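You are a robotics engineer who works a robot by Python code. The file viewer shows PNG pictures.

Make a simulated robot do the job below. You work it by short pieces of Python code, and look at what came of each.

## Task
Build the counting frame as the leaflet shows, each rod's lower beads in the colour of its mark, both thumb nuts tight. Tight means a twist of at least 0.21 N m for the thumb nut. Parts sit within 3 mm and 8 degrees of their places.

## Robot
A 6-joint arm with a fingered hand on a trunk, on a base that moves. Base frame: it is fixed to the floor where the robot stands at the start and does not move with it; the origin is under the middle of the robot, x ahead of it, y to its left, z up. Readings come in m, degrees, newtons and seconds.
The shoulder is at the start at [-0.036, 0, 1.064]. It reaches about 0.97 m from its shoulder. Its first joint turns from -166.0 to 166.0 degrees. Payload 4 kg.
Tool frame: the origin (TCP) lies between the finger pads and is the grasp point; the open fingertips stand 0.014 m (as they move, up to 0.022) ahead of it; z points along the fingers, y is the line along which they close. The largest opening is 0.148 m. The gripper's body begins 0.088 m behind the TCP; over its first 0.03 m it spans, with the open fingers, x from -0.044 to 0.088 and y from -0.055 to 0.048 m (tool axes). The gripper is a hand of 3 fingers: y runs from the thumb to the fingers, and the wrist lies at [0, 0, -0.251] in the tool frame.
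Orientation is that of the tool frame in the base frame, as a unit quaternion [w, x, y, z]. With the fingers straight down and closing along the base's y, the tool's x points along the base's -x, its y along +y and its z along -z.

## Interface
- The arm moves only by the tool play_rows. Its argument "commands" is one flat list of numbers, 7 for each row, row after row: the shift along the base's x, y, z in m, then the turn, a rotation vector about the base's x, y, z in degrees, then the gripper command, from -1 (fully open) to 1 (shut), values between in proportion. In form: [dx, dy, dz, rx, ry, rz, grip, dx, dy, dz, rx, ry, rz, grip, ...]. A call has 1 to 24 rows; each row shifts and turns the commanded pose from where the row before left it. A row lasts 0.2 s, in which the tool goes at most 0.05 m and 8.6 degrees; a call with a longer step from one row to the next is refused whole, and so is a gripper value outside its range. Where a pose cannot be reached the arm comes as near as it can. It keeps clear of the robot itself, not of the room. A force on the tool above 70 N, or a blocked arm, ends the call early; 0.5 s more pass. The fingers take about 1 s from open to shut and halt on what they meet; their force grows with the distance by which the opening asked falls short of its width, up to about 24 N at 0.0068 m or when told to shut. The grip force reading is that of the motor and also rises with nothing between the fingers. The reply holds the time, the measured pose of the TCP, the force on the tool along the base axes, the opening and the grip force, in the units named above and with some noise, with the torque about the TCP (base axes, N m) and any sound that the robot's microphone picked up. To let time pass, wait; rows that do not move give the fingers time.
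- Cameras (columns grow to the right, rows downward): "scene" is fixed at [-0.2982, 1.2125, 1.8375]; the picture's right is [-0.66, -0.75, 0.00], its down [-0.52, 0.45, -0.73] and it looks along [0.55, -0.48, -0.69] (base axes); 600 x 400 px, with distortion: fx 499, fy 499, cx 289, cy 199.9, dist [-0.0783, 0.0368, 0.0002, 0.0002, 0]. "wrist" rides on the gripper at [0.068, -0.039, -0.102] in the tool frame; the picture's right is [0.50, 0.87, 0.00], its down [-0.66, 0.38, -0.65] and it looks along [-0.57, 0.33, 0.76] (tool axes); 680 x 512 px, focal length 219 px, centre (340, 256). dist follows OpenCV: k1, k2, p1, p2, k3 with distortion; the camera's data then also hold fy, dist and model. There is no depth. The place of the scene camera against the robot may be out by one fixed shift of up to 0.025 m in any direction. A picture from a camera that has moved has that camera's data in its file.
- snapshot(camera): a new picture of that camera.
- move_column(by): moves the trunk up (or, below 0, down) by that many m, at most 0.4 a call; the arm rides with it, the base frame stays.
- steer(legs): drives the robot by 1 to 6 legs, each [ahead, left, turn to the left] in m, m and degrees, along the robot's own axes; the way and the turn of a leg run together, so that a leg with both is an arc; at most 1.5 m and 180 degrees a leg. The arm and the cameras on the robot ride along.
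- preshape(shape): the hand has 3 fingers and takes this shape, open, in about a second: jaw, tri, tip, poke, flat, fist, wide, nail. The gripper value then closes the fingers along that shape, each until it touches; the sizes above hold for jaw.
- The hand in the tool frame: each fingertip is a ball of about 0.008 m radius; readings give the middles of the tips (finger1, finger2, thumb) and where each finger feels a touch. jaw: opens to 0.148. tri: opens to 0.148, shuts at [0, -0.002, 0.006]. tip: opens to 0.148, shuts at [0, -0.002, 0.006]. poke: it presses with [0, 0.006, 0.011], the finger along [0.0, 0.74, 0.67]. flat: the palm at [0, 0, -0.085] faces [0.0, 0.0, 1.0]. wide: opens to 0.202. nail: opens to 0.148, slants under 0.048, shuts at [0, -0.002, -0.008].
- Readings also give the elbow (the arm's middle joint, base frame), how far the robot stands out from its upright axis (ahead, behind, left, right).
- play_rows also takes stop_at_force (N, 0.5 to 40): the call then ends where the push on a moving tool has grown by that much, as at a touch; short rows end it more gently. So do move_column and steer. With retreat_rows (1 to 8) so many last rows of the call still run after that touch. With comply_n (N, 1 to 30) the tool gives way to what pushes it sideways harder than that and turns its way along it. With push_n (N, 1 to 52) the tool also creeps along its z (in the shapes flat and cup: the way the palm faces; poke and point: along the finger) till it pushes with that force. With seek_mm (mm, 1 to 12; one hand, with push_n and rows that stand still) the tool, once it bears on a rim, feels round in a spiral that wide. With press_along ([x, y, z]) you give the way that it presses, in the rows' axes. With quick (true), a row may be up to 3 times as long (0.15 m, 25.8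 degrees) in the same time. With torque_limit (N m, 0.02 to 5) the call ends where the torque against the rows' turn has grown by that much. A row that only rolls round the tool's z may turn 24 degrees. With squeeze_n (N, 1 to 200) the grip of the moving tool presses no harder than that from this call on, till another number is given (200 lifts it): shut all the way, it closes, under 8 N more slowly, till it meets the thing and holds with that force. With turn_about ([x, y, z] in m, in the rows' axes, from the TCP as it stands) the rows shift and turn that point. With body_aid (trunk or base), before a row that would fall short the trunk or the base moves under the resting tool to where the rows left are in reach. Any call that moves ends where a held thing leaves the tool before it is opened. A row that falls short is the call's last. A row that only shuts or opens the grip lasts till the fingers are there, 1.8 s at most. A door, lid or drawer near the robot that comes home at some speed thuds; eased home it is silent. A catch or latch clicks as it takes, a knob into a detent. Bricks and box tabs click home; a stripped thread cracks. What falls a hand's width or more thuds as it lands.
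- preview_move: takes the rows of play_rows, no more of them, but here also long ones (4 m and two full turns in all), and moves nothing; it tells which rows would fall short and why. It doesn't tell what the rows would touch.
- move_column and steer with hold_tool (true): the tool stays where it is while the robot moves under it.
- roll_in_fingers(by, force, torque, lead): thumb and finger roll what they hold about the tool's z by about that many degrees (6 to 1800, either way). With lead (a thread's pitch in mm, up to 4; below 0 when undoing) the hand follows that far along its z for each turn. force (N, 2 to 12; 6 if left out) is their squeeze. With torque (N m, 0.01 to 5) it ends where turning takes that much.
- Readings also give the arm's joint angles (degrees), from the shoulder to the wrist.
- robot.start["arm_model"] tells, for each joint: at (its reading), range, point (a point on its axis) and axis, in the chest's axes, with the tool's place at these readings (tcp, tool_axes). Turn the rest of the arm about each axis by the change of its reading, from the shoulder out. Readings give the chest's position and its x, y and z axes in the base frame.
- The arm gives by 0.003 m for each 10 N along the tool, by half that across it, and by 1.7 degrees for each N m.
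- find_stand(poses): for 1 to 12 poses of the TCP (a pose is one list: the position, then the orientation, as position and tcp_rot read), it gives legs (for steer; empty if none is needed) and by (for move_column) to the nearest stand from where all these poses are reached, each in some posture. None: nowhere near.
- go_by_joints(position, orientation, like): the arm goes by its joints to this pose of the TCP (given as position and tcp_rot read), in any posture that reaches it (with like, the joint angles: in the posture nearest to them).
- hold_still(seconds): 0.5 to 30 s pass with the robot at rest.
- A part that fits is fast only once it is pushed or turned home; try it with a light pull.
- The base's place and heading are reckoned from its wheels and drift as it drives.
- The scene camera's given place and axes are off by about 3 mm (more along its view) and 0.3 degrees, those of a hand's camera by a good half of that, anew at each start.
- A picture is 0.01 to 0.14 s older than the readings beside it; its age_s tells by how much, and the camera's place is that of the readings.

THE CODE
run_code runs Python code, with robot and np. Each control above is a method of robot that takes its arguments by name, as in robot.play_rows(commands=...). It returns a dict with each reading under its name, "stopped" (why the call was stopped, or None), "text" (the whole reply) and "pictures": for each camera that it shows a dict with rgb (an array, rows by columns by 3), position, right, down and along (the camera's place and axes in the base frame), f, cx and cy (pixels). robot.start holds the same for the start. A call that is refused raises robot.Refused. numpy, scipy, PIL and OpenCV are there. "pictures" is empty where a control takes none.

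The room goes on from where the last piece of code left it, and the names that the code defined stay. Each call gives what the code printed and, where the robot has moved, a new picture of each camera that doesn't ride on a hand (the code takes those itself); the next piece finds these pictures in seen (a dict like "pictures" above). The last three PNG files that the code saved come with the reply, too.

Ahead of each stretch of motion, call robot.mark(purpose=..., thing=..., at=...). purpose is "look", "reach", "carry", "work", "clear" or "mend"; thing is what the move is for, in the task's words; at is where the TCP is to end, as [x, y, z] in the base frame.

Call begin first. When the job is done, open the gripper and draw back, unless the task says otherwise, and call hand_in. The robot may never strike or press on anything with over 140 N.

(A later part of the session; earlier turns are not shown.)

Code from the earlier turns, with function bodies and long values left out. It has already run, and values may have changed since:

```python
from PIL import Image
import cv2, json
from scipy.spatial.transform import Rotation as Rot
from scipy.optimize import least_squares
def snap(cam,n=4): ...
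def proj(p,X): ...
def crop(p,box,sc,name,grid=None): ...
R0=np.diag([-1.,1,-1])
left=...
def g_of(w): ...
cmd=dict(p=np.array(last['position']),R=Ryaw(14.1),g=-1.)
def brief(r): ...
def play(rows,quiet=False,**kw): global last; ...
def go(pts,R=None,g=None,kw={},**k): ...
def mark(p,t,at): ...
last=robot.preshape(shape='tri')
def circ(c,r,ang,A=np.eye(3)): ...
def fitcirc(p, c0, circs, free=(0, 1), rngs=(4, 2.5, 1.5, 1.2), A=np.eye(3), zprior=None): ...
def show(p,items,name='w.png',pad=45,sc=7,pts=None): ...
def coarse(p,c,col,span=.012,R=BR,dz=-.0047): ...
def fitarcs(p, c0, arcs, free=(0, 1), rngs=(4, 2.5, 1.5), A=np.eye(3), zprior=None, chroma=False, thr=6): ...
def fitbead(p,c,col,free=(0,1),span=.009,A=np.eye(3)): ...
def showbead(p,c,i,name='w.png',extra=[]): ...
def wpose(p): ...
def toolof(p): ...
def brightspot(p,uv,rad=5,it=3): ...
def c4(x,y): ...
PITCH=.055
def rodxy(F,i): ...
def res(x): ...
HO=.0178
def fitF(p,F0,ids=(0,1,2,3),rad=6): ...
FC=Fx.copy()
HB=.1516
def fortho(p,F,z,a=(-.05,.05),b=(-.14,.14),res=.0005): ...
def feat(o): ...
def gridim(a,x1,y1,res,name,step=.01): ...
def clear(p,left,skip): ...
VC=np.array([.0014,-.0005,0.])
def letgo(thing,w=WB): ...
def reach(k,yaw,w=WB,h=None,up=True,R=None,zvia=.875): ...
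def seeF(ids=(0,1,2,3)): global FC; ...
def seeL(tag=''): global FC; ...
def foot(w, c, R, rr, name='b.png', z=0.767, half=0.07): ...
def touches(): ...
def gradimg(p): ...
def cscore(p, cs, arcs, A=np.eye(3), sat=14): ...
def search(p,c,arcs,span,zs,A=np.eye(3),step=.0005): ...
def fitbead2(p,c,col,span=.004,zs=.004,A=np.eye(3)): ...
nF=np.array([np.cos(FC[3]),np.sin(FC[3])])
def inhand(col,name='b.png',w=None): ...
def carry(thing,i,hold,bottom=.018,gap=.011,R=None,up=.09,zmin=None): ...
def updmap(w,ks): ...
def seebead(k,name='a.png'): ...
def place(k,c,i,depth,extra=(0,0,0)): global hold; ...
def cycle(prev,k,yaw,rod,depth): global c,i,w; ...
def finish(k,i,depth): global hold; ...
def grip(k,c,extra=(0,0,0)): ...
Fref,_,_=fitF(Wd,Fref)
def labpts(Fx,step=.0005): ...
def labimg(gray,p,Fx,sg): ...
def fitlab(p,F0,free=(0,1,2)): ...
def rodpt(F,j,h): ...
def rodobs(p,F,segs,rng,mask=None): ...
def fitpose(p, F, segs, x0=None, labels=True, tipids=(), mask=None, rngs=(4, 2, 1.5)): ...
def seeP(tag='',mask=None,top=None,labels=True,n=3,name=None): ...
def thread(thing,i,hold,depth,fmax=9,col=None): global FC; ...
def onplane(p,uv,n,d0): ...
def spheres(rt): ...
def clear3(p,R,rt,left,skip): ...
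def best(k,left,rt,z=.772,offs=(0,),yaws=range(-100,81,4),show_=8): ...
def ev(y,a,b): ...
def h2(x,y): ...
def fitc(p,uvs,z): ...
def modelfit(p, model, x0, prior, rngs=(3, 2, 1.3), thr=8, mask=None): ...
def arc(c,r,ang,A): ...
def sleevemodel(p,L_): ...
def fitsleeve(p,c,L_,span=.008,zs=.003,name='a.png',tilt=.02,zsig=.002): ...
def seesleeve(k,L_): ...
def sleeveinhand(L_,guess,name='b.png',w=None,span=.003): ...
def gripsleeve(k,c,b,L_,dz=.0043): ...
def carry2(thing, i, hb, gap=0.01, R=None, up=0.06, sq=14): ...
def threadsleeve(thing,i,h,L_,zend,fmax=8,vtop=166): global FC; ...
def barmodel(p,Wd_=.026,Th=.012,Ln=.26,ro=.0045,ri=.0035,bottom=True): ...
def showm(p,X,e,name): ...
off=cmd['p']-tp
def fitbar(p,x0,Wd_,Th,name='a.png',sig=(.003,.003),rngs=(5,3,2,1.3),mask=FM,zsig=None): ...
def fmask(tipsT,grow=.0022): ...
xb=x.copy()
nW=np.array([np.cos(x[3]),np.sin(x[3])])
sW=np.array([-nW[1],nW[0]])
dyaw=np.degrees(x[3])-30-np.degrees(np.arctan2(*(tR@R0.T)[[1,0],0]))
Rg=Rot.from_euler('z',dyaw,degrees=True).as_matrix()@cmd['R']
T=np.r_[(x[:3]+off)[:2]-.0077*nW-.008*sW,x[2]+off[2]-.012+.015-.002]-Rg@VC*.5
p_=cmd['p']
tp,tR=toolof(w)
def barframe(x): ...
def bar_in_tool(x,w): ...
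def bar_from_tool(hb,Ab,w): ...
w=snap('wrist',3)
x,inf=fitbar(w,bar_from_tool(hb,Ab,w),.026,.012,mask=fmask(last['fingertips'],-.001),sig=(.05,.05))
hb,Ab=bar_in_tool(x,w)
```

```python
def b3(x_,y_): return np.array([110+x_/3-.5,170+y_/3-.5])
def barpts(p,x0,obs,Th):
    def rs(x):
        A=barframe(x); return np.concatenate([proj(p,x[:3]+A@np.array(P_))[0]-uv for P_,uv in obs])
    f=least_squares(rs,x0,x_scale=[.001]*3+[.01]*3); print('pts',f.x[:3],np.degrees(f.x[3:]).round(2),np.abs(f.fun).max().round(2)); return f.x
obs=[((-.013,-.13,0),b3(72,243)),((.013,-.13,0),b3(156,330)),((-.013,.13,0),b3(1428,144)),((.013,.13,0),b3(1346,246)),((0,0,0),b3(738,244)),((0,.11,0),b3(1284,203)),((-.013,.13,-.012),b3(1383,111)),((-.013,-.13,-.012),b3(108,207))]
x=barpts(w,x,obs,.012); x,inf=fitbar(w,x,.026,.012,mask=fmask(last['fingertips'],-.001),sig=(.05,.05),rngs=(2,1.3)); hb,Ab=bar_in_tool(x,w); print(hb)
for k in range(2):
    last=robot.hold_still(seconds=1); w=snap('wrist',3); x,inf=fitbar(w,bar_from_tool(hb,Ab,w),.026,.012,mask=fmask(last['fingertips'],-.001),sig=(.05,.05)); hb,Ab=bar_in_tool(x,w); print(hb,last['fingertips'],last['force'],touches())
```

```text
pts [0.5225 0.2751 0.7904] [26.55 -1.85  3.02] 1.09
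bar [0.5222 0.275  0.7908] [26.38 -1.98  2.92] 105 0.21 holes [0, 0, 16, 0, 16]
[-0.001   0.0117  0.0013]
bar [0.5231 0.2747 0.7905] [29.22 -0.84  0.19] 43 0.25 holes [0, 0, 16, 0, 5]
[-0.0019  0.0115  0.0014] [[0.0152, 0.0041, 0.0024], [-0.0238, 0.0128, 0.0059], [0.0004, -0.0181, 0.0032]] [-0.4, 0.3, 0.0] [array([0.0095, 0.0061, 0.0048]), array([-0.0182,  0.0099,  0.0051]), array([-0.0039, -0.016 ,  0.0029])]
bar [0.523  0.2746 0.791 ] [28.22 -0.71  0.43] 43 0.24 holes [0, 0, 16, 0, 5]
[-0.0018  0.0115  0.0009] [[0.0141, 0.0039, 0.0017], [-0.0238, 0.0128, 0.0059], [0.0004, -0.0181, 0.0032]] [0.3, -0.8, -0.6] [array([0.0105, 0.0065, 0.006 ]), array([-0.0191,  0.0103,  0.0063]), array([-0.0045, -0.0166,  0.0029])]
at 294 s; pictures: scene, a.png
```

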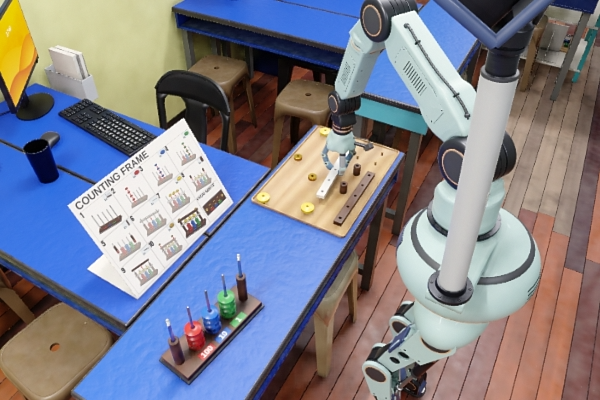

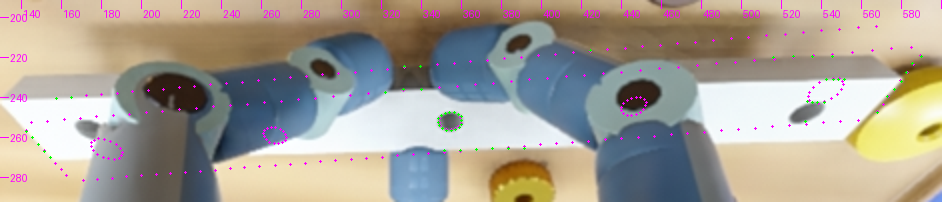

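```python
def barsearch(p,x0,Wd_,Th,mask,dy=7,dp=6,dt=.002):
    gx,gy=gradimg(p); gx=gx.astype(np.float32); gy=gy.astype(np.float32); m=barmodel(p,Wd_,Th,bottom=False)
    X0,T0,_=m(np.r_[0,0,0,0,0,0.]); X,Tn,_=m(x0); uv=proj(p,X); t=proj(p,X+Tn*1e-4)-uv; n=np.c_[t[:,1],-t[:,0]]; n/=np.linalg.norm(n,axis=1,keepdims=True)
    A0=barframe(x0); best=[]; ts=np.array([a*A0[:,0]+b*A0[:,1] for a in np.arange(-dt,dt+1e-9,.0007) for b in np.arange(-dt,dt+1e-9,.0007)]); mf=(~mask).astype(np.float32)
    for a in np.radians(np.arange(-dy,dy+.01,.4)):
        for b in np.radians(np.arange(-dp,dp+.01,.5)):
            x=x0+[0,0,0,a,b,0]; P_=x[:3]+X0@barframe(x).T; uv=proj(p,(ts[:,None]+P_).reshape(-1,3)).reshape(len(ts),-1,2).astype(np.float32)
            g=cv2.remap(gx,uv[...,0],uv[...,1],1)*n[None,:,0,None]+cv2.remap(gy,uv[...,0],uv[...,1],1)*n[None,:,1,None]
            s=(np.tanh(np.linalg.norm(g,axis=2)/20)*cv2.remap(mf,uv[...,0],uv[...,1],0)).sum(1); k=s.argmax(); best.append((s[k],x+np.r_[ts[k],0,0,0]))
    return max(best,key=lambda v:v[0])[1]
def seebar(w,Th,name='a.png',search_=True):
    global hb,Ab
    mk=fmask(last['fingertips'],-.0012); x=bar_from_tool(hb,Ab,w)
    if search_: x=barsearch(w,x,.026,Th,mk)
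    x,inf=fitbar(w,x,.026,Th,name,mask=mk,sig=(.08,.05),rngs=(3,2,1.3,1.2)); hb,Ab=bar_in_tool(x,w); print('  in tool',hb); return x,inf
w=snap('wrist',3); x,inf=seebar(w,.012)
last=robot.hold_still(seconds=.6); w=snap('wrist',3); x,inf=seebar(w,.012,'b.png'); print(last['fingertips'],last['gripper_force'])
```

```text
bar [0.5235 0.2749 0.7905] [23.63 -1.07  3.95] 101 0.2 holes [0, 0, 16, 0, 16]
  in tool [-0.0022  0.0118  0.0014]
bar [0.5242 0.2749 0.7901] [22.3  -1.94  4.12] 107 0.17 holes [4, 0, 16, 0, 16]
  in tool [-0.0029  0.0118  0.0018]
[[0.0141, 0.0039, 0.0017], [-0.0224, 0.0118, 0.0066], [0.0004, -0.0181, 0.0032]] 14.0
at 294 s; pictures: scene, a.png, b.png
```

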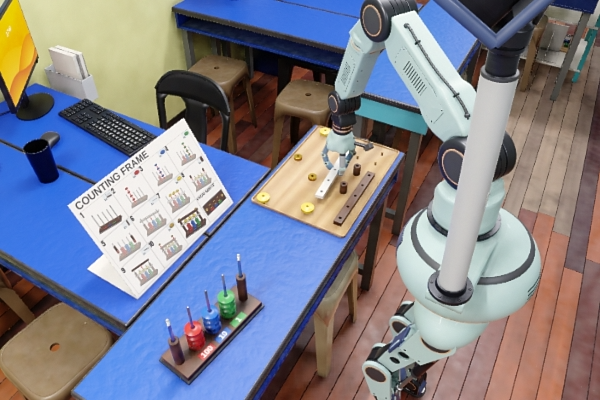

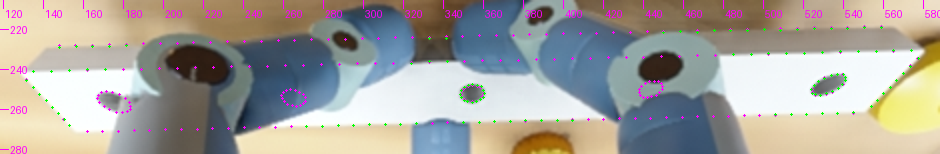

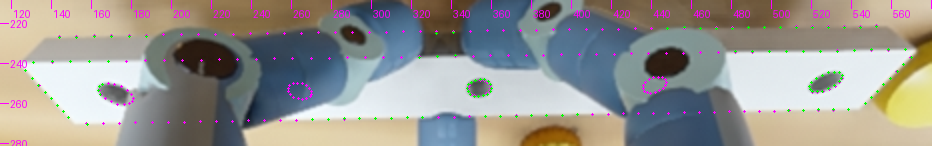

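```python
for k in range(4):
    last=robot.hold_still(seconds=1); w=snap('wrist',2); x,inf=seebar(w,.012); print(last['time_s'],last['fingertips'],last['gripper_force'],last['width'],touches())
crop(w,(110,170,600,310),3,'b.png',20)
```

```text
bar [0.5228 0.2747 0.7905] [25.52 -1.13  4.54] 101 0.17 holes [0, 0, 16, 0, 16]
  in tool [-0.0015  0.0115  0.0014]
295.3 [[0.0149, 0.0032, 0.002], [-0.0219, 0.0125, 0.0056], [0.0004, -0.0181, 0.0032]] 14.3 0.0329 [array([0.0098, 0.0059, 0.0052]), array([-0.0177,  0.0104,  0.0053]), array([-0.0043, -0.0162,  0.0036])]
bar [0.5235 0.2748 0.7905] [23.9  -0.97  4.53] 101 0.17 holes [0, 0, 16, 0, 16]
  in tool [-0.0022  0.0117  0.0014]
296.3 [[0.0145, 0.0026, 0.0024], [-0.0226, 0.0123, 0.0061], [0.0004, -0.0181, 0.0032]] 14.1 0.033 [array([0.0089, 0.0058, 0.0052]), array([-0.019 ,  0.0098,  0.0057]), array([-0.0047, -0.0156,  0.0034])]
bar [0.5241 0.2747 0.7905] [22.97 -0.76  4.85] 99 0.2 holes [0, 0, 16, 0, 16]
  in tool [-0.0028  0.0117  0.0014]
297.3 [[0.0141, 0.0033, 0.0016], [-0.0226, 0.0123, 0.0061], [0.0004, -0.0181, 0.0032]] 14.1 0.033 [array([0.0086, 0.0069, 0.006 ]), array([-0.0191,  0.0099,  0.0061]), array([-0.004 , -0.0161,  0.0037])]
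bar [0.5235 0.2753 0.7904] [24.45 -1.04  4.72] 99 0.19 holes [0, 0, 14, 0, 16]
  in tool [-0.0021  0.0122  0.0015]
298.3 [[0.0141, 0.0028, 0.0024], [-0.0226, 0.0131, 0.0058], [0.0004, -0.0181, 0.0032]] 14.1 0.032 [array([0.0093, 0.0064, 0.0045]), array([-0.0192,  0.0106,  0.0057]), array([-0.004 , -0.0153,  0.0032])]
at 298 s; pictures: scene, a.png, b.png
```

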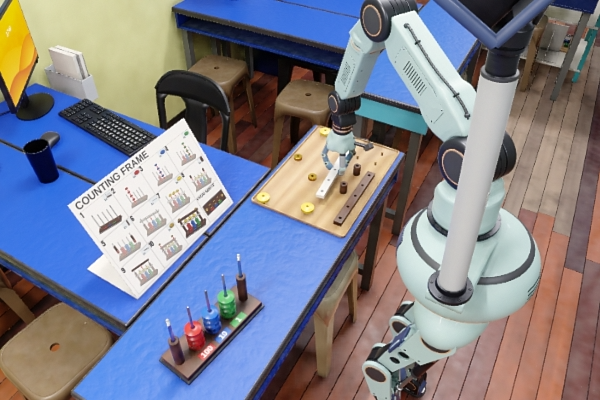

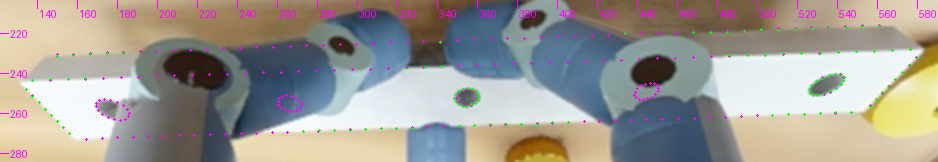

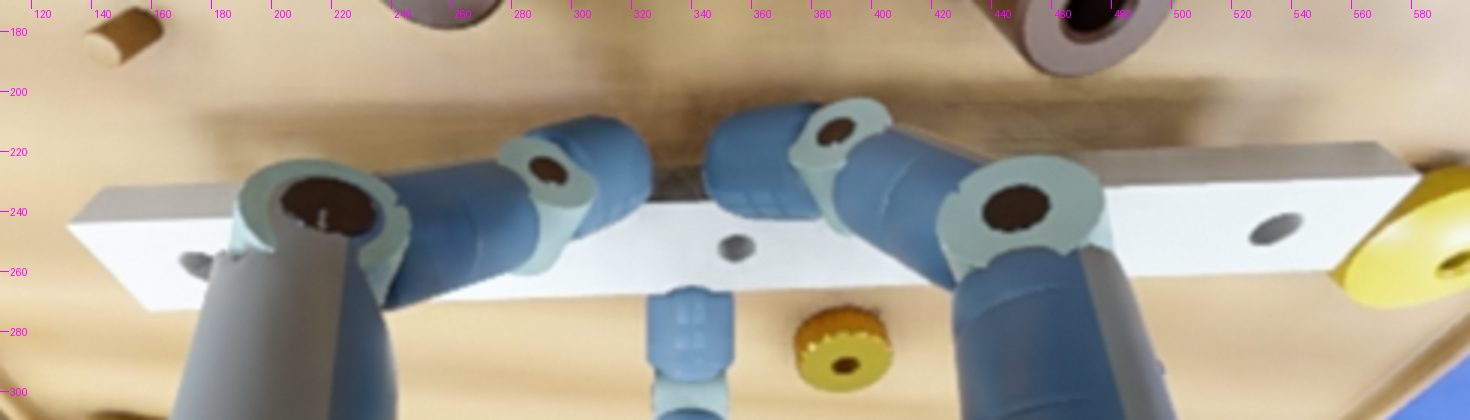

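```python
play([[0,0,0,0,0,0,g_of(.024)]]*3,squeeze_n=200)
w=snap('wrist',2); x,inf=seebar(w,.012); print(last['fingertips'])
for k in range(3):
    last=robot.hold_still(seconds=.7); w=snap('wrist',2); x,inf=seebar(w,.012); print(last['time_s'],last['fingertips'],last['gripper_force'],last['width'],touches())
crop(w,(110,170,600,310),3,'b.png',20)
```

```text
t 299.3 p [0.5188, 0.2625, 0.7906] yaw -7.1 F [0.3, 0.1, -1.2] M [0.01, 0.02, -0.03] w 0.028 gf 17.4 dp [-0.0041 -0.0012 -0.0021] stop: None
   mean force: [0.12, -0.02, -1.22] | touch: [[0.0038, -0.0027, 0.0035], [-0.0174, 0.0142, 0.006], [-0.0032, -0.01, 0.0018]] | joints allow a turn about the tool's z of: [270.0, -70.0]
bar [0.5203 0.2769 0.7905] [35.95 -2.04  6.67] 99 0.21 holes [0, 3, 12, 4, 12]
  in tool [0.0012 0.0134 0.0014]
[[0.0093, -0.0052, -0.0018], [-0.02, 0.0171, 0.0054], [0.0002, -0.0143, 0.0024]]
bar [0.523  0.2755 0.7878] [30.76 -8.11  3.21] 110 0.18 holes [0, 0, 15, 0, 16]
  in tool [-0.0015  0.0123  0.0042]
300.0 [[0.0113, -0.0008, -0.0001], [-0.0226, 0.0147, 0.0074], [0.0004, -0.0151, 0.0027]] 14.1 0.028 [array([0.0061, 0.0004, 0.0067]), array([-0.018 ,  0.0128,  0.006 ]), array([-0.0035, -0.012 ,  0.0035])]
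bar [0.523  0.2751 0.7876] [30.03 -8.12  3.13] 107 0.16 holes [0, 0, 10, 0, 16]
  in tool [-0.0017  0.0119  0.0043]
300.7 [[0.0093, -0.0015, 0.0003], [-0.0227, 0.0148, 0.0065], [0.0004, -0.0151, 0.0027]] 13.3 0.0276 [array([0.0062, 0.0002, 0.0064]), array([-0.0184,  0.0114,  0.0067]), array([-0.0042, -0.0116,  0.0035])]
bar [0.5245 0.275  0.7876] [26.23 -7.81  4.09] 108 0.14 holes [1, 0, 15, 0, 16]
  in tool [-0.0032  0.012   0.0043]
301.4 [[0.0094, -0.0003, 0.0002], [-0.024, 0.0132, 0.0069], [0.0004, -0.0151, 0.0027]] 12.9 0.0273 [array([0.0054, 0.0007, 0.0067]), array([-0.0199,  0.0103,  0.0073]), array([-0.004 , -0.0116,  0.0034])]
at 301 s; pictures: scene, a.png, b.png
```

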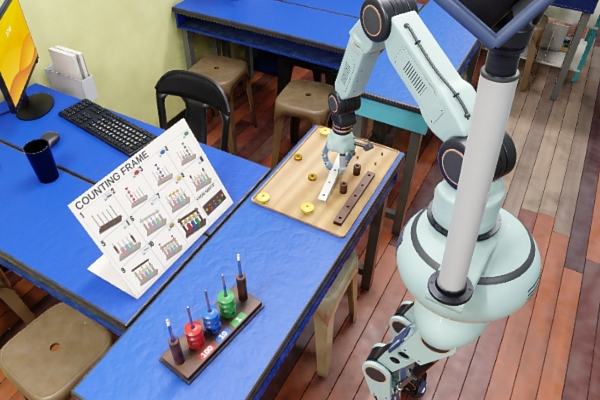

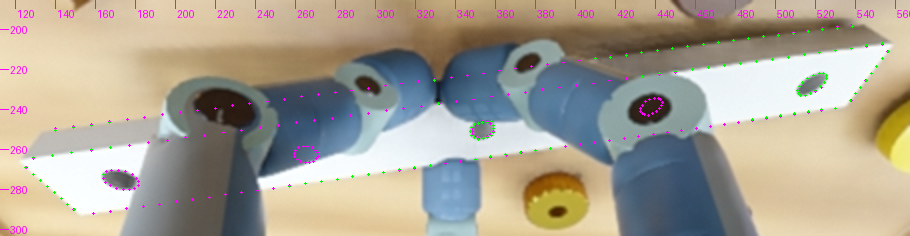

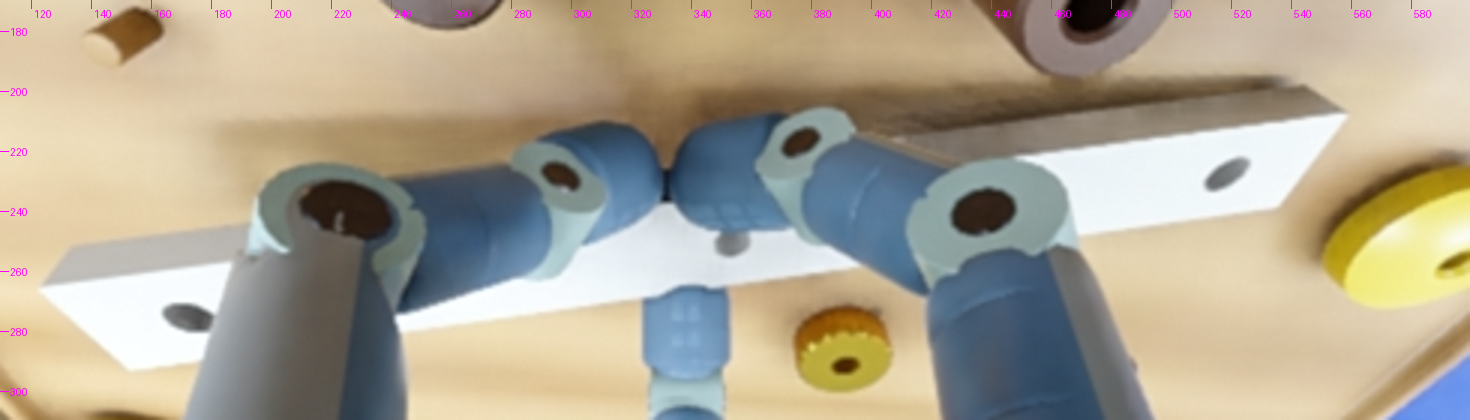

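```python
mark('mend','white beam',cmd['p']-[0,0,.019])
Txy=cmd['p'][:2].copy()
go([cmd['p']-[0,0,.0205]],v=.007,ramp=1,kw=dict(stop_at_force=2.5))
if last['stopped']: cmd['p']=np.r_[Txy,last['position'][2]+.001]
play([0,0,0,0,0,0,g_of(.046)]); print(last['fingertips'])
w=snap('wrist',3); tp,tR=toolof(w); mk=fmask(last['fingertips'],-.0012)
x0=np.r_[x[:2],tp[2]+.7682-last['position'][2],np.radians(25),0,0]; x0=barsearch(w,x0,.026,.012,mk,dy=7,dp=1,dt=.004); x,inf=fitbar(w,x0,.026,.012,mask=mk); hb,Ab=bar_in_tool(x,w); print(hb)
nW=np.array([np.cos(x[3]),np.sin(x[3])]); sW=np.array([-nW[1],nW[0]]); print((x[:3]-tp)[:2]@nW,(x[:3]-tp)[:2]@sW,np.degrees(x[3])-30-np.degrees(np.arctan2(*(tR@R0.T)[[1,0],0])))
Image.fromarray(w['rgb']).resize((1360,1024),Image.BICUBIC).save('w.png')
```

```text
t 303.1 p [0.5205, 0.2656, 0.7711] yaw -7.1 F [-1.0, 0.1, 0.2] M [0.09, -0.02, 0.01] w 0.0276 gf 11.2 dp [0. 0. 0.] stop: stopped in row 4: the force on the tool changed by as much as was asked; the commanded pose now lies on the row's line, as far along as the tool got
   touch: [[0.0039, 0.0018, 0.0048], [-0.0208, 0.0102, 0.0067], [-0.0046, -0.0129, 0.0037]] | joints allow a turn about the tool's z of: [270.0, -70.0] | stopped in row 4: the force on the tool changed by as much as was asked; the commanded pose now lies on the row's line, as far along as the tool got
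t 304.2 p [0.5205, 0.2657, 0.7713] yaw -7.1 F [1.2, -0.5, -0.7] M [0.01, 0.01, 0.01] w 0.0463 gf 0.0 dp [-0.0024  0.002  -0.0008] stop: None
   mean force: [-0.37, -0.37, 0.36] | joints allow a turn about the tool's z of: [270.0, -70.0]
[[0.0262, 0.0132, 0.0051], [-0.0283, 0.0168, 0.0056], [-0.0003, -0.03, 0.0061]]
bar [0.5268 0.2749 0.7695] [24.57  0.01 -0.05] 100 0.13 holes [0, 8, 14, 0, 12]
[-0.0049  0.0112  0.004 ]
0.01000337035830428 0.006934768149289524 1.6819561641830676
at 304 s; pictures: scene, a.png, w.png
```

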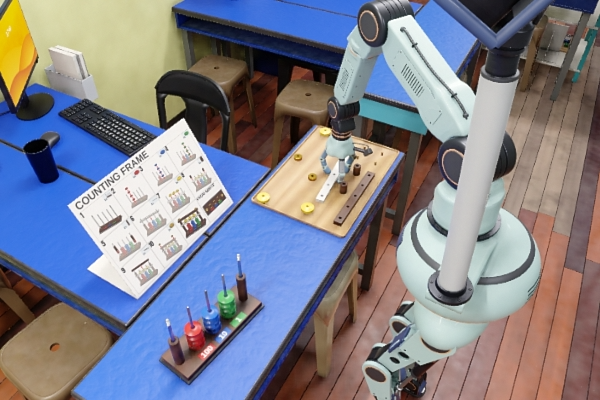

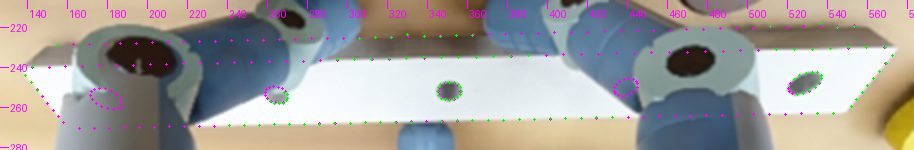

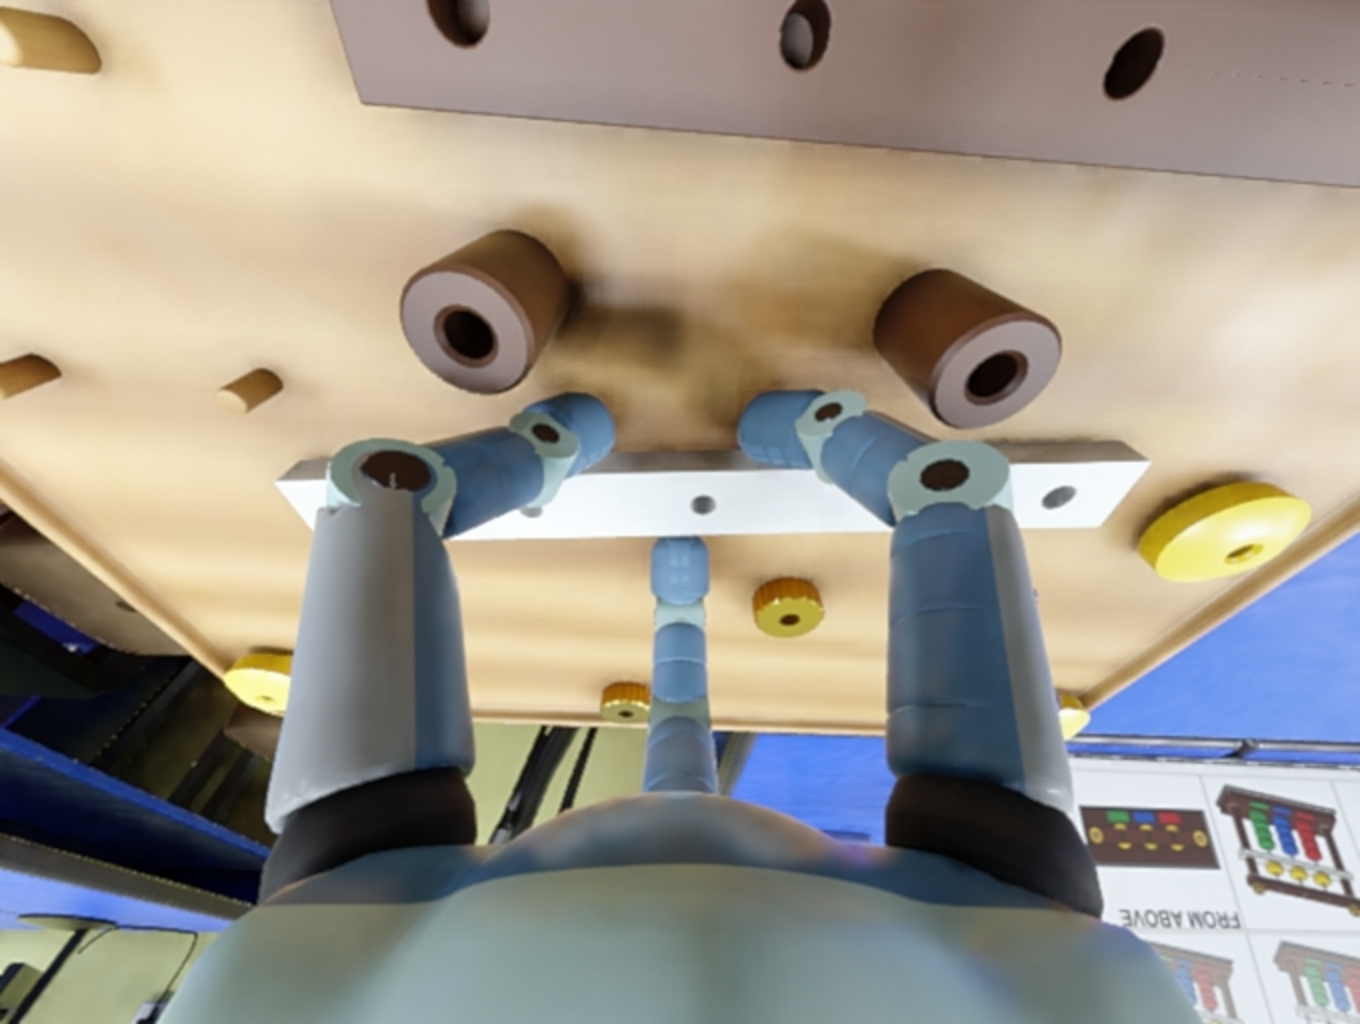

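```python
off=cmd['p']-tp; Rg=Rot.from_euler('z',1.7,degrees=True).as_matrix()@cmd['R']
d=np.r_[.0035*nW+.003*sW,-.002]; print(clear3(cmd['p']+d,Rg,.031,left,'W'))
mark('mend','white beam',cmd['p']+d)
play([np.r_[d*[.5,.5,0],0,0,.85,cmd['g']],np.r_[d*[.5,.5,1],0,0,.85,cmd['g']]],quiet=True)
play([0,0,0,0,0,0,1],squeeze_n=5); print(last['fingertips'])
w=snap('wrist',2); hb=hb-cmd['R'].T@d; x,inf=seebar(w,.012)
crop(w,(110,170,600,310),3,'b.png',20)
```

```text
(np.float64(3.3), 'S2')
t 305.8 p [0.5215, 0.2691, 0.7714] yaw -5.7 F [-0.9, 0.6, 2.1] M [0.06, -0.02, -0.02] w 0.0339 gf 0.0 dp [-0.0033  0.0012  0.0013] stop: None
   mean force: [0.09, 0.12, 0.86] | touch: [[0.0145, 0.0146, 0.0058], [-0.0207, 0.0112, 0.0114], [-0.0053, -0.0214, 0.0058]] | joints allow a turn about the tool's z of: [270.0, -70.0]
[[0.0212, 0.0124, 0.0048], [-0.0244, 0.0143, 0.0065], [0.0001, -0.0254, 0.0068]]
bar [0.5279 0.2746 0.7691] [24.84  0.16 -0.08] 96 0.1 holes [0, 0, 16, 0, 16]
  in tool [-0.0044  0.0068  0.0027]
at 306 s; pictures: scene, a.png, b.png
```

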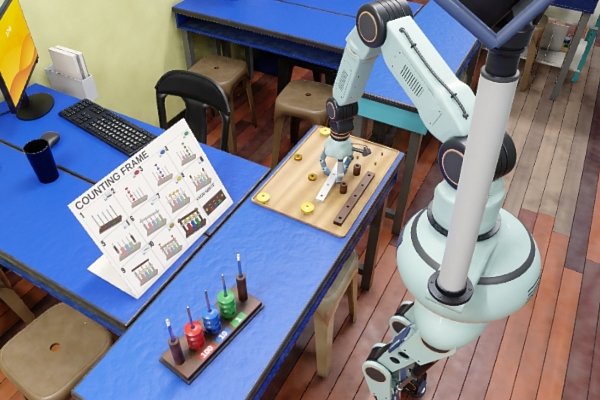

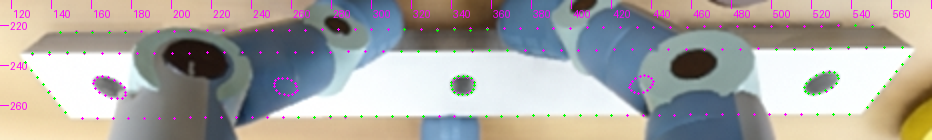

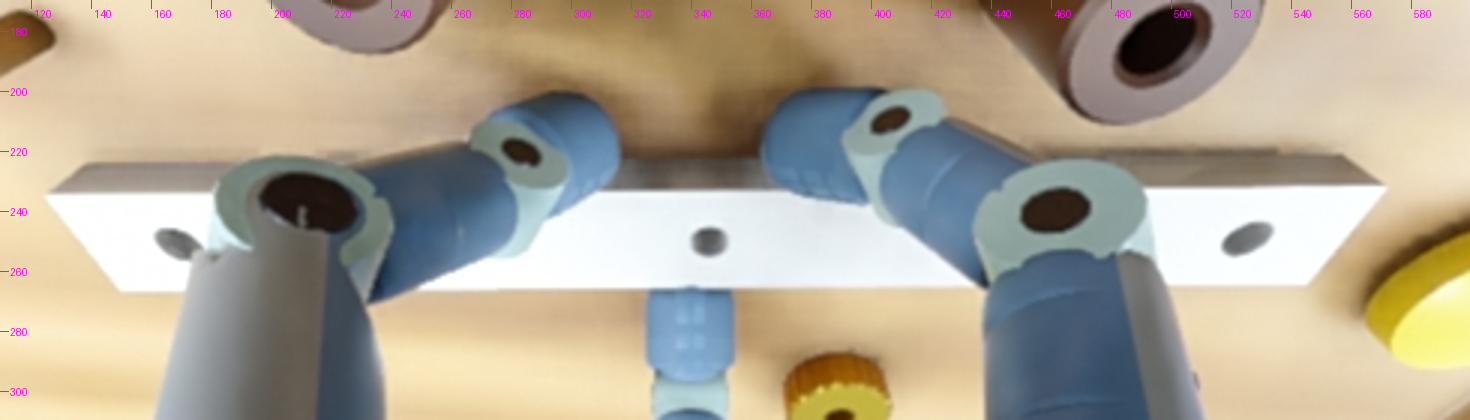

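```python
play([[0,0,0,0,0,0,1]]*3); print(last['fingertips'])
w=snap('wrist',2); x,inf=seebar(w,.012)
if last['gripper_force']>2.5:
    mark('carry','white beam',np.r_[rodxy(FC,2),FC[2]+HO+.025])
    go([cmd['p']+[0,0,.012]],v=.006,ramp=1.5); print(last['fingertips'])
    w=snap('wrist',2); x,inf=seebar(w,.012)
    for k in range(2):
        last=robot.hold_still(seconds=.7); w=snap('wrist',2); x,inf=seebar(w,.012); print(last['time_s'],last['fingertips'],last['gripper_force'],last['width'],touches())
crop(w,(110,170,600,310),3,'b.png',20)
```

```text
t 306.7 p [0.5219, 0.2692, 0.7711] yaw -5.7 F [-0.6, -0.3, 1.7] M [0.04, -0.03, 0.04] w 0.0316 gf 5.0 dp [-0.0029  0.0013  0.001 ] stop: None
   mean force: [-0.69, 0.78, 1.87] | touch: [[0.0099, 0.0097, 0.0058], [-0.0202, 0.013, 0.0078], [-0.006, -0.0188, 0.0052]] | joints allow a turn about the tool's z of: [270.0, -70.0]
[[0.016, 0.0072, 0.006], [-0.0241, 0.0126, 0.0064], [0.0001, -0.0212, 0.0042]]
bar [0.5298 0.2732 0.7681] [23.46 -0.04  0.25] 102 0.15 holes [6, 0, 14, 0, 16]
  in tool [-0.0063  0.0056  0.0023]
t 307.9 p [0.5215, 0.269, 0.7823] yaw -5.7 F [-0.2, 0.5, 0.0] M [0.0, 0.02, 0.03] w 0.0312 gf 5.7 dp [-0.0033  0.0011  0.0002] stop: None
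   touch: [[0.0101, 0.0091, 0.0054], [-0.0185, 0.0098, 0.0058], [-0.0056, -0.0188, 0.0049]] | joints allow a turn about the tool's z of: [270.0, -70.0]
[[0.0145, 0.0051, 0.0051], [-0.0249, 0.0128, 0.0067], [0.0001, -0.0212, 0.0042]]
bar [0.5297 0.2725 0.7808] [24.11  0.37  1.54] 107 0.16 holes [6, 0, 16, 0, 16]
  in tool [-0.0066  0.0051  0.0023]
bar [0.5297 0.2726 0.7808] [24.12  0.38  1.56] 108 0.16 holes [6, 0, 16, 0, 16]
  in tool [-0.0067  0.0051  0.0023]
308.6 [[0.0145, 0.0051, 0.0051], [-0.0249, 0.0128, 0.0067], [0.0001, -0.0212, 0.0042]] 4.5 0.0312 [array([0.0102, 0.0084, 0.0057]), array([-0.0193,  0.0098,  0.0063]), array([-0.0061, -0.019 ,  0.0048])]
bar [0.5296 0.2727 0.7809] [24.06  0.31  1.5 ] 109 0.16 holes [6, 0, 16, 0, 16]
  in tool [-0.0066  0.0053  0.0023]
309.3 [[0.0145, 0.0051, 0.0051], [-0.0249, 0.0128, 0.0067], [0.0001, -0.0212, 0.0042]] 5.4 0.0312 [array([0.0103, 0.0081, 0.0053]), array([-0.0185,  0.0107,  0.0052]), array([-0.0058, -0.0192,  0.0039])]
at 309 s; pictures: scene, a.png, b.png
```

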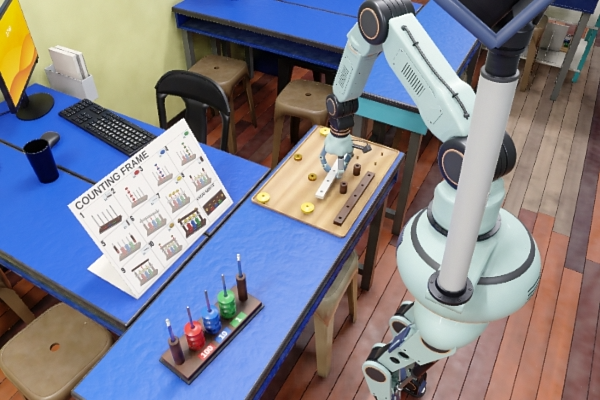

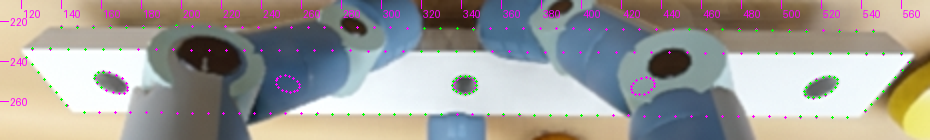

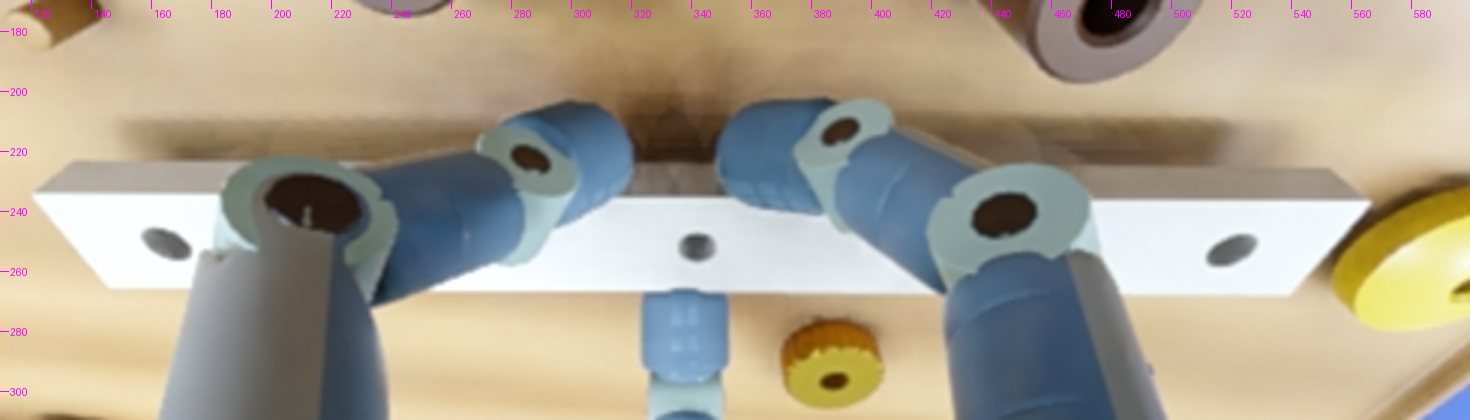

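```python
def carrybar(thing,Th,gap=.012,up=.07):
    At=Rot.from_euler('z',Fref[3]).as_matrix(); R=At@Ab.T
    T=np.r_[FC[:2]-[.001,0],FC[2]+HO+gap+Th]-R@hb; p_=cmd['p']; mark('carry',thing,T)
    d=T-p_; d[2]=0; L_=np.linalg.norm(d); u_=d/L_; zc=T[2]+.025
    go([p_+[0,0,up],np.r_[(T-u_*.33)[:2],zc],np.r_[T[:2],zc],T],R,rad=.05,v=.04,turn=(.12,.85),ramp=4,kw=dict(quiet=True)); brief(last)
carrybar('white beam',.012)
def barmask(w,Th):
    x=bar_from_tool(hb,Ab,w); A=barframe(x); X=np.array([x[:3]+A@[a*.0145,b*.132,c_] for a in(-1,1) for b in(-1,1) for c_ in(.001,-Th-.001)])
    mk=np.zeros((512,680),np.uint8); cv2.fillConvexPoly(mk,cv2.convexHull(proj(w,X).round().astype(np.int32)),1); return (mk>0)|fmask(last['fingertips'],0)
def seeboth(Th,search_=True):
    w=snap('wrist',3); seebar(w,Th,'b.png',search_); Fn,inf,q=seeP('',mask=barmask(w,Th),name='a.png')
    tp,tR=toolof(q); A=tR@Ab; c=tp+tR@hb; n_=np.r_[nF,0]; s_=np.array([-nF[1],nF[0],0])
    errs=np.array([[ (e:=c+A@[0,PITCH*(j-2),-Th]-np.r_[rodxy(Fref,j),Fref[2]+(HO if j in(0,4) else 0)])@n_,e@s_,e[2]] for j in range(5)])
    print('hole - tip (n,s,z) mm:',(errs*1000).round(1).tolist(),'roll',np.degrees(A[2,0]).round(1)); return errs,A,c-tp,q
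errs,A,rel,q=seeboth(.012); Image.fromarray(q['rgb']).resize((1360,1024),Image.BICUBIC).save('w.png')
```

```text
t 314.6 p [0.3022, 0.8994, 0.9687] yaw -18.4 F [-0.7, 0.4, -0.7] M [-0.02, 0.03, 0.0] w 0.0311 gf 4.9 dp [-0.0028  0.0009 -0.0006] stop: None
   touch: [[0.0095, 0.0081, 0.0056], [-0.0205, 0.0101, 0.0057], [-0.0059, -0.0174, 0.0046]] | joints allow a turn about the tool's z of: [170.0, -170.0]
bar [0.31   0.9006 0.9681] [11.61  0.36 -0.48] 110 0.19 holes [5, 0, 16, 0, 16]
  in tool [-0.0069  0.005   0.0021]
 FC change [ 0.0001  0.0009 -0.0008] rot [-0.12 -0.23  0.2 ] zaxis [ 0.0286  0.0007 -0.9996] {'rods': {0: (17, -0.1), 1: (22, 0.1), 2: (23, -0.1), 3: (19, 0.01), 4: (17, -0.09)}, 'mad': 0.1, 'tips': {}}
hole - tip (n,s,z) mm: [[-0.1, -0.9, 12.6], [-0.6, -0.9, 30.6], [-1.0, -0.9, 30.8], [-1.5, -0.9, 31.0], [-1.9, -0.9, 13.4]] roll 0.7
at 315 s; pictures: scene, b.png, a.png, w.png
```

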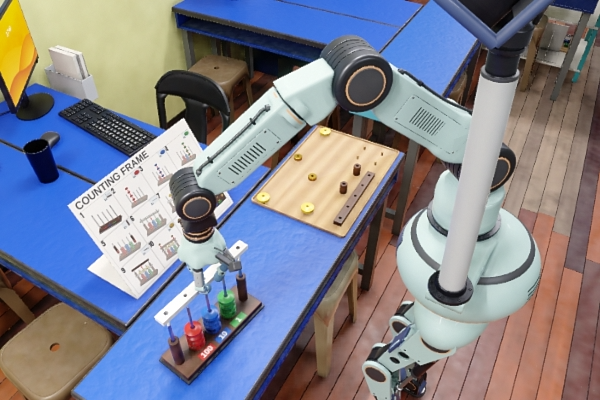

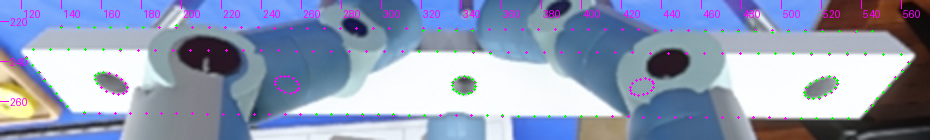

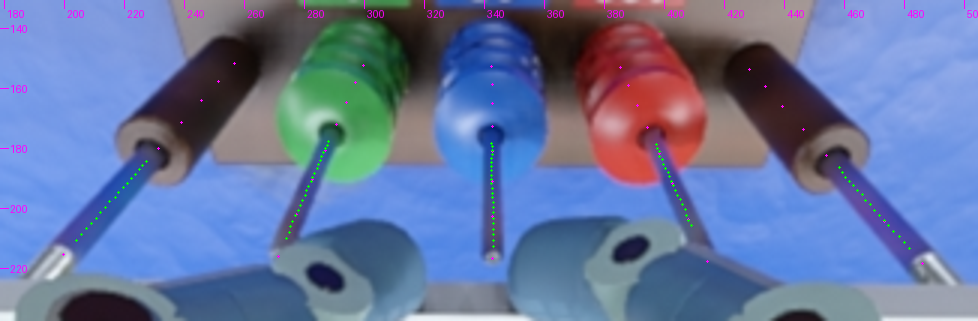

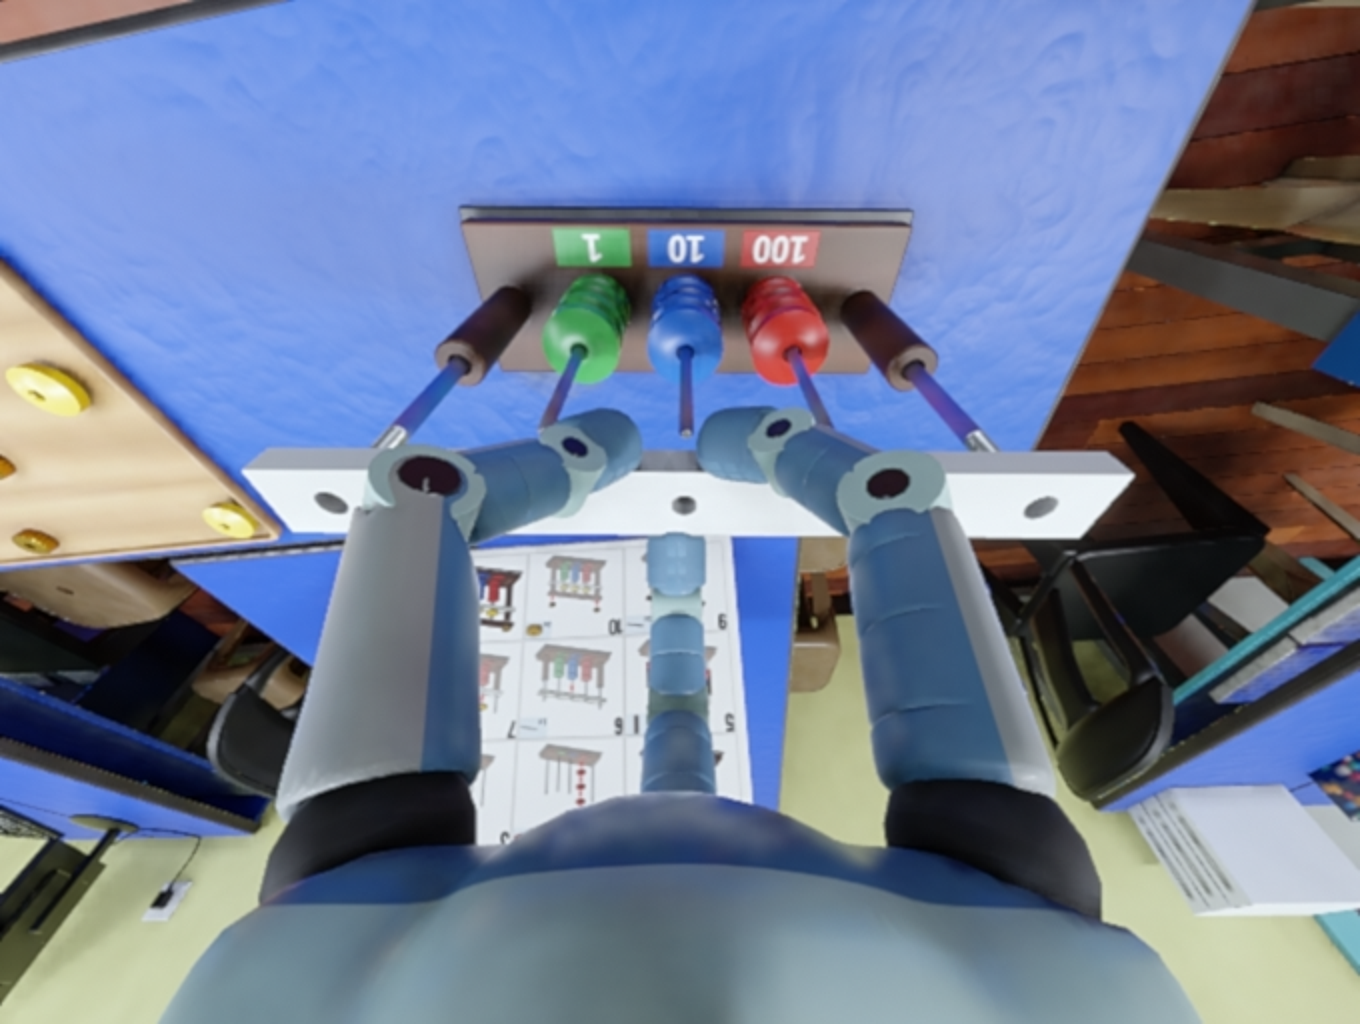

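```python
n3=np.r_[nF,0]; s3=np.array([-nF[1],nF[0],0])
def barcorr(errs,rel,dz,tilt=False):
    yaw=np.degrees((errs[4,0]-errs[0,0])/.22)   # turn about z that evens n
    rv=np.array([0,0,yaw])
    if tilt: rv=rv-n3*np.degrees((errs[4,2]-errs[0,2])/.22)
    d=-errs[2,0]*n3-errs[2,1]*s3+[0,0,dz]-np.cross(np.radians(rv),rel); return np.r_[d,rv]
rw=barcorr(errs,rel,-.009,True); print(rw)
mark('work','white beam',np.r_[cmd['p'][:2],FC[2]-HB+.09+.0145])
play([np.r_[rw*.6,1],np.r_[rw*.4,1]]); errs,A,rel,q=seeboth(.012,False)
```

```text
[ 0.0008  0.0012 -0.009  -0.1942 -0.0389 -0.4779]
t 315.4 p [0.3027, 0.8984, 0.96] yaw -19.0 F [0.1, -1.2, -1.4] M [0.0, 0.05, 0.01] w 0.0311 gf 5.1 dp [-0.003  -0.0013 -0.0003] stop: None
   touch: [[0.01, 0.0095, 0.0048], [-0.0198, 0.0093, 0.0054], [-0.0066, -0.0185, 0.0047]] | joints allow a turn about the tool's z of: [170.0, -170.0]
bar [0.3117 0.9014 0.9603] [11.05 -0.03 -0.85] 112 0.16 holes [5, 0, 16, 0, 16]
  in tool [-0.0069  0.005   0.0021]
 FC change [-0.0003  0.0009 -0.0007] rot [-0.17 -0.18  0.21] zaxis [ 0.035  -0.0061 -0.9993] {'rods': {0: (15, -0.2), 1: (21, -0.0), 2: (23, 0.19), 3: (18, -0.0), 4: (16, -0.1)}, 'mad': 0.11, 'tips': {}}
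hole - tip (n,s,z) mm: [[0.4, -0.2, 4.3], [0.5, -0.2, 21.9], [0.5, -0.2, 21.6], [0.6, -0.2, 21.4], [0.7, -0.2, 3.4]] roll 1.0
at 315 s; pictures: scene, b.png, a.png
```

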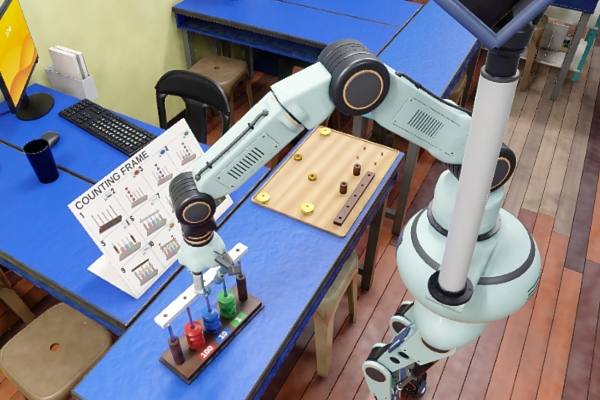

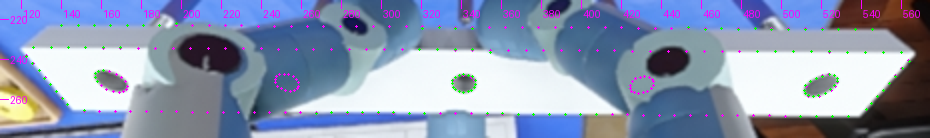

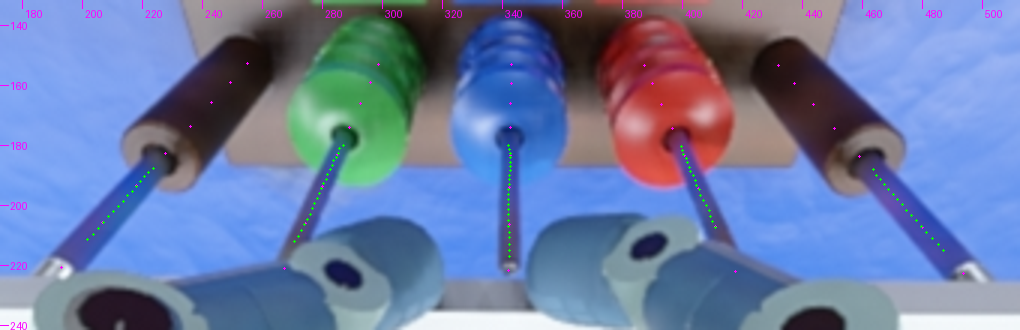

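```python
def down(dz,step=.003,fmax=2.5,dxy=(0,0,0)):
    xy=cmd['p'][:2]+np.array(dxy)[:2]; n=int(np.ceil(dz/step)); rows=np.array([[0,0,-dz/n,0,0,0,cmd['g']]]*n); rows[0,:2]=np.array(dxy)[:2]; dzb=cmd['p'][2]-last['position'][2]
    play(rows,stop_at_force=fmax,quiet=True)
    if last['stopped']: cmd['p']=np.r_[xy,last['position'][2]+dzb]
    brief(last)
down(.016,dxy=-.0003*n3); errs,A,rel,q=seeboth(.012)
```

```text
t 316.9 p [0.3031, 0.8996, 0.9444] yaw -18.9 F [0.8, 0.1, -0.1] M [0.01, 0.02, -0.01] w 0.0311 gf 5.0 dp [-0.0024 -0.      0.0001] stop: None
   touch: [[0.0098, 0.0094, 0.005], [-0.0201, 0.0101, 0.0056], [-0.0053, -0.0183, 0.0049]] | joints allow a turn about the tool's z of: [170.0, -170.0]
bar [0.3131 0.9027 0.9445] [11.2   0.04 -0.84] 106 0.17 holes [5, 0, 16, 0, 16]
  in tool [-0.0069  0.005   0.0022]
 FC change [-0.001   0.0007 -0.0013] rot [-0.19 -0.23  0.18] zaxis [ 0.0346 -0.0064 -0.9994] {'rods': {0: (10, -0.15), 1: (16, -0.0), 2: (19, 0.2), 3: (13, -0.0), 4: (11, -0.0)}, 'mad': 0.1, 'tips': {}}
hole - tip (n,s,z) mm: [[1.1, -0.2, -11.2], [1.0, -0.2, 6.4], [1.0, -0.2, 6.2], [0.9, -0.2, 6.0], [0.9, -0.1, -12.0]] roll 1.0
at 317 s; pictures: scene, b.png, a.png
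```

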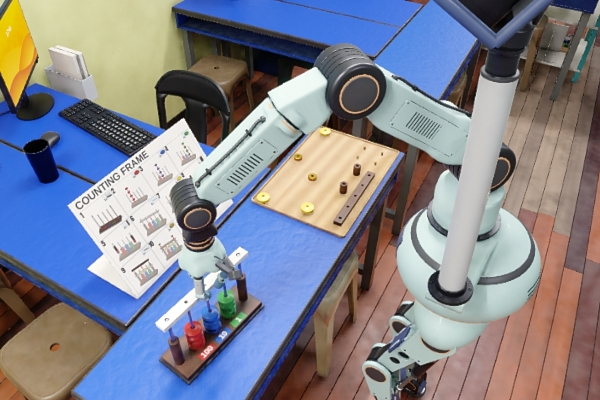

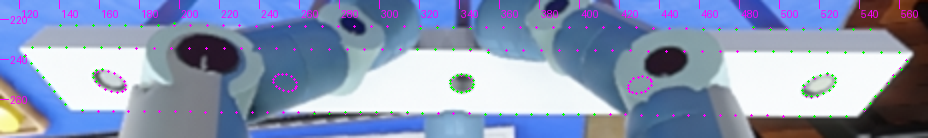

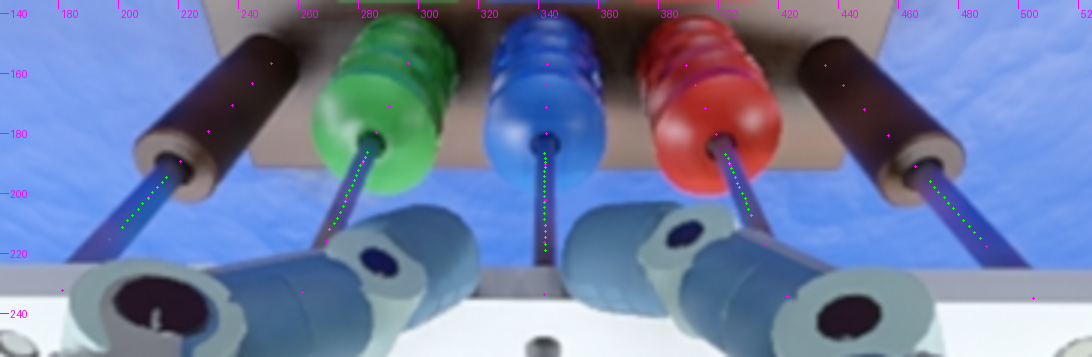

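```python
down(.0675,step=.005,fmax=4,dxy=-.0007*n3)
w=snap('wrist',3); x,inf=seebar(w,.012,'b.png'); Image.fromarray(w['rgb']).resize((1360,1024),Image.BICUBIC).save('w.png')
```

```text
t 320.2 p [0.303, 0.8999, 0.8784] yaw -18.9 F [0.5, 0.2, 2.2] M [0.02, 0.01, -0.03] w 0.0312 gf 5.0 dp [-0.0018  0.0004  0.0016] stop: None
   touch: [[0.0089, 0.0091, 0.0049], [-0.0198, 0.01, 0.0059], [-0.0069, -0.0189, 0.0056]] | joints allow a turn about the tool's z of: [170.0, -170.0]
bar [0.3117 0.9009 0.8781] [11.08  0.23 -0.84] 98 0.15 holes [6, 0, 8, 0, 10]
  in tool [-0.0072  0.0047  0.0015]
at 320 s; pictures: scene, b.png, w.png
```

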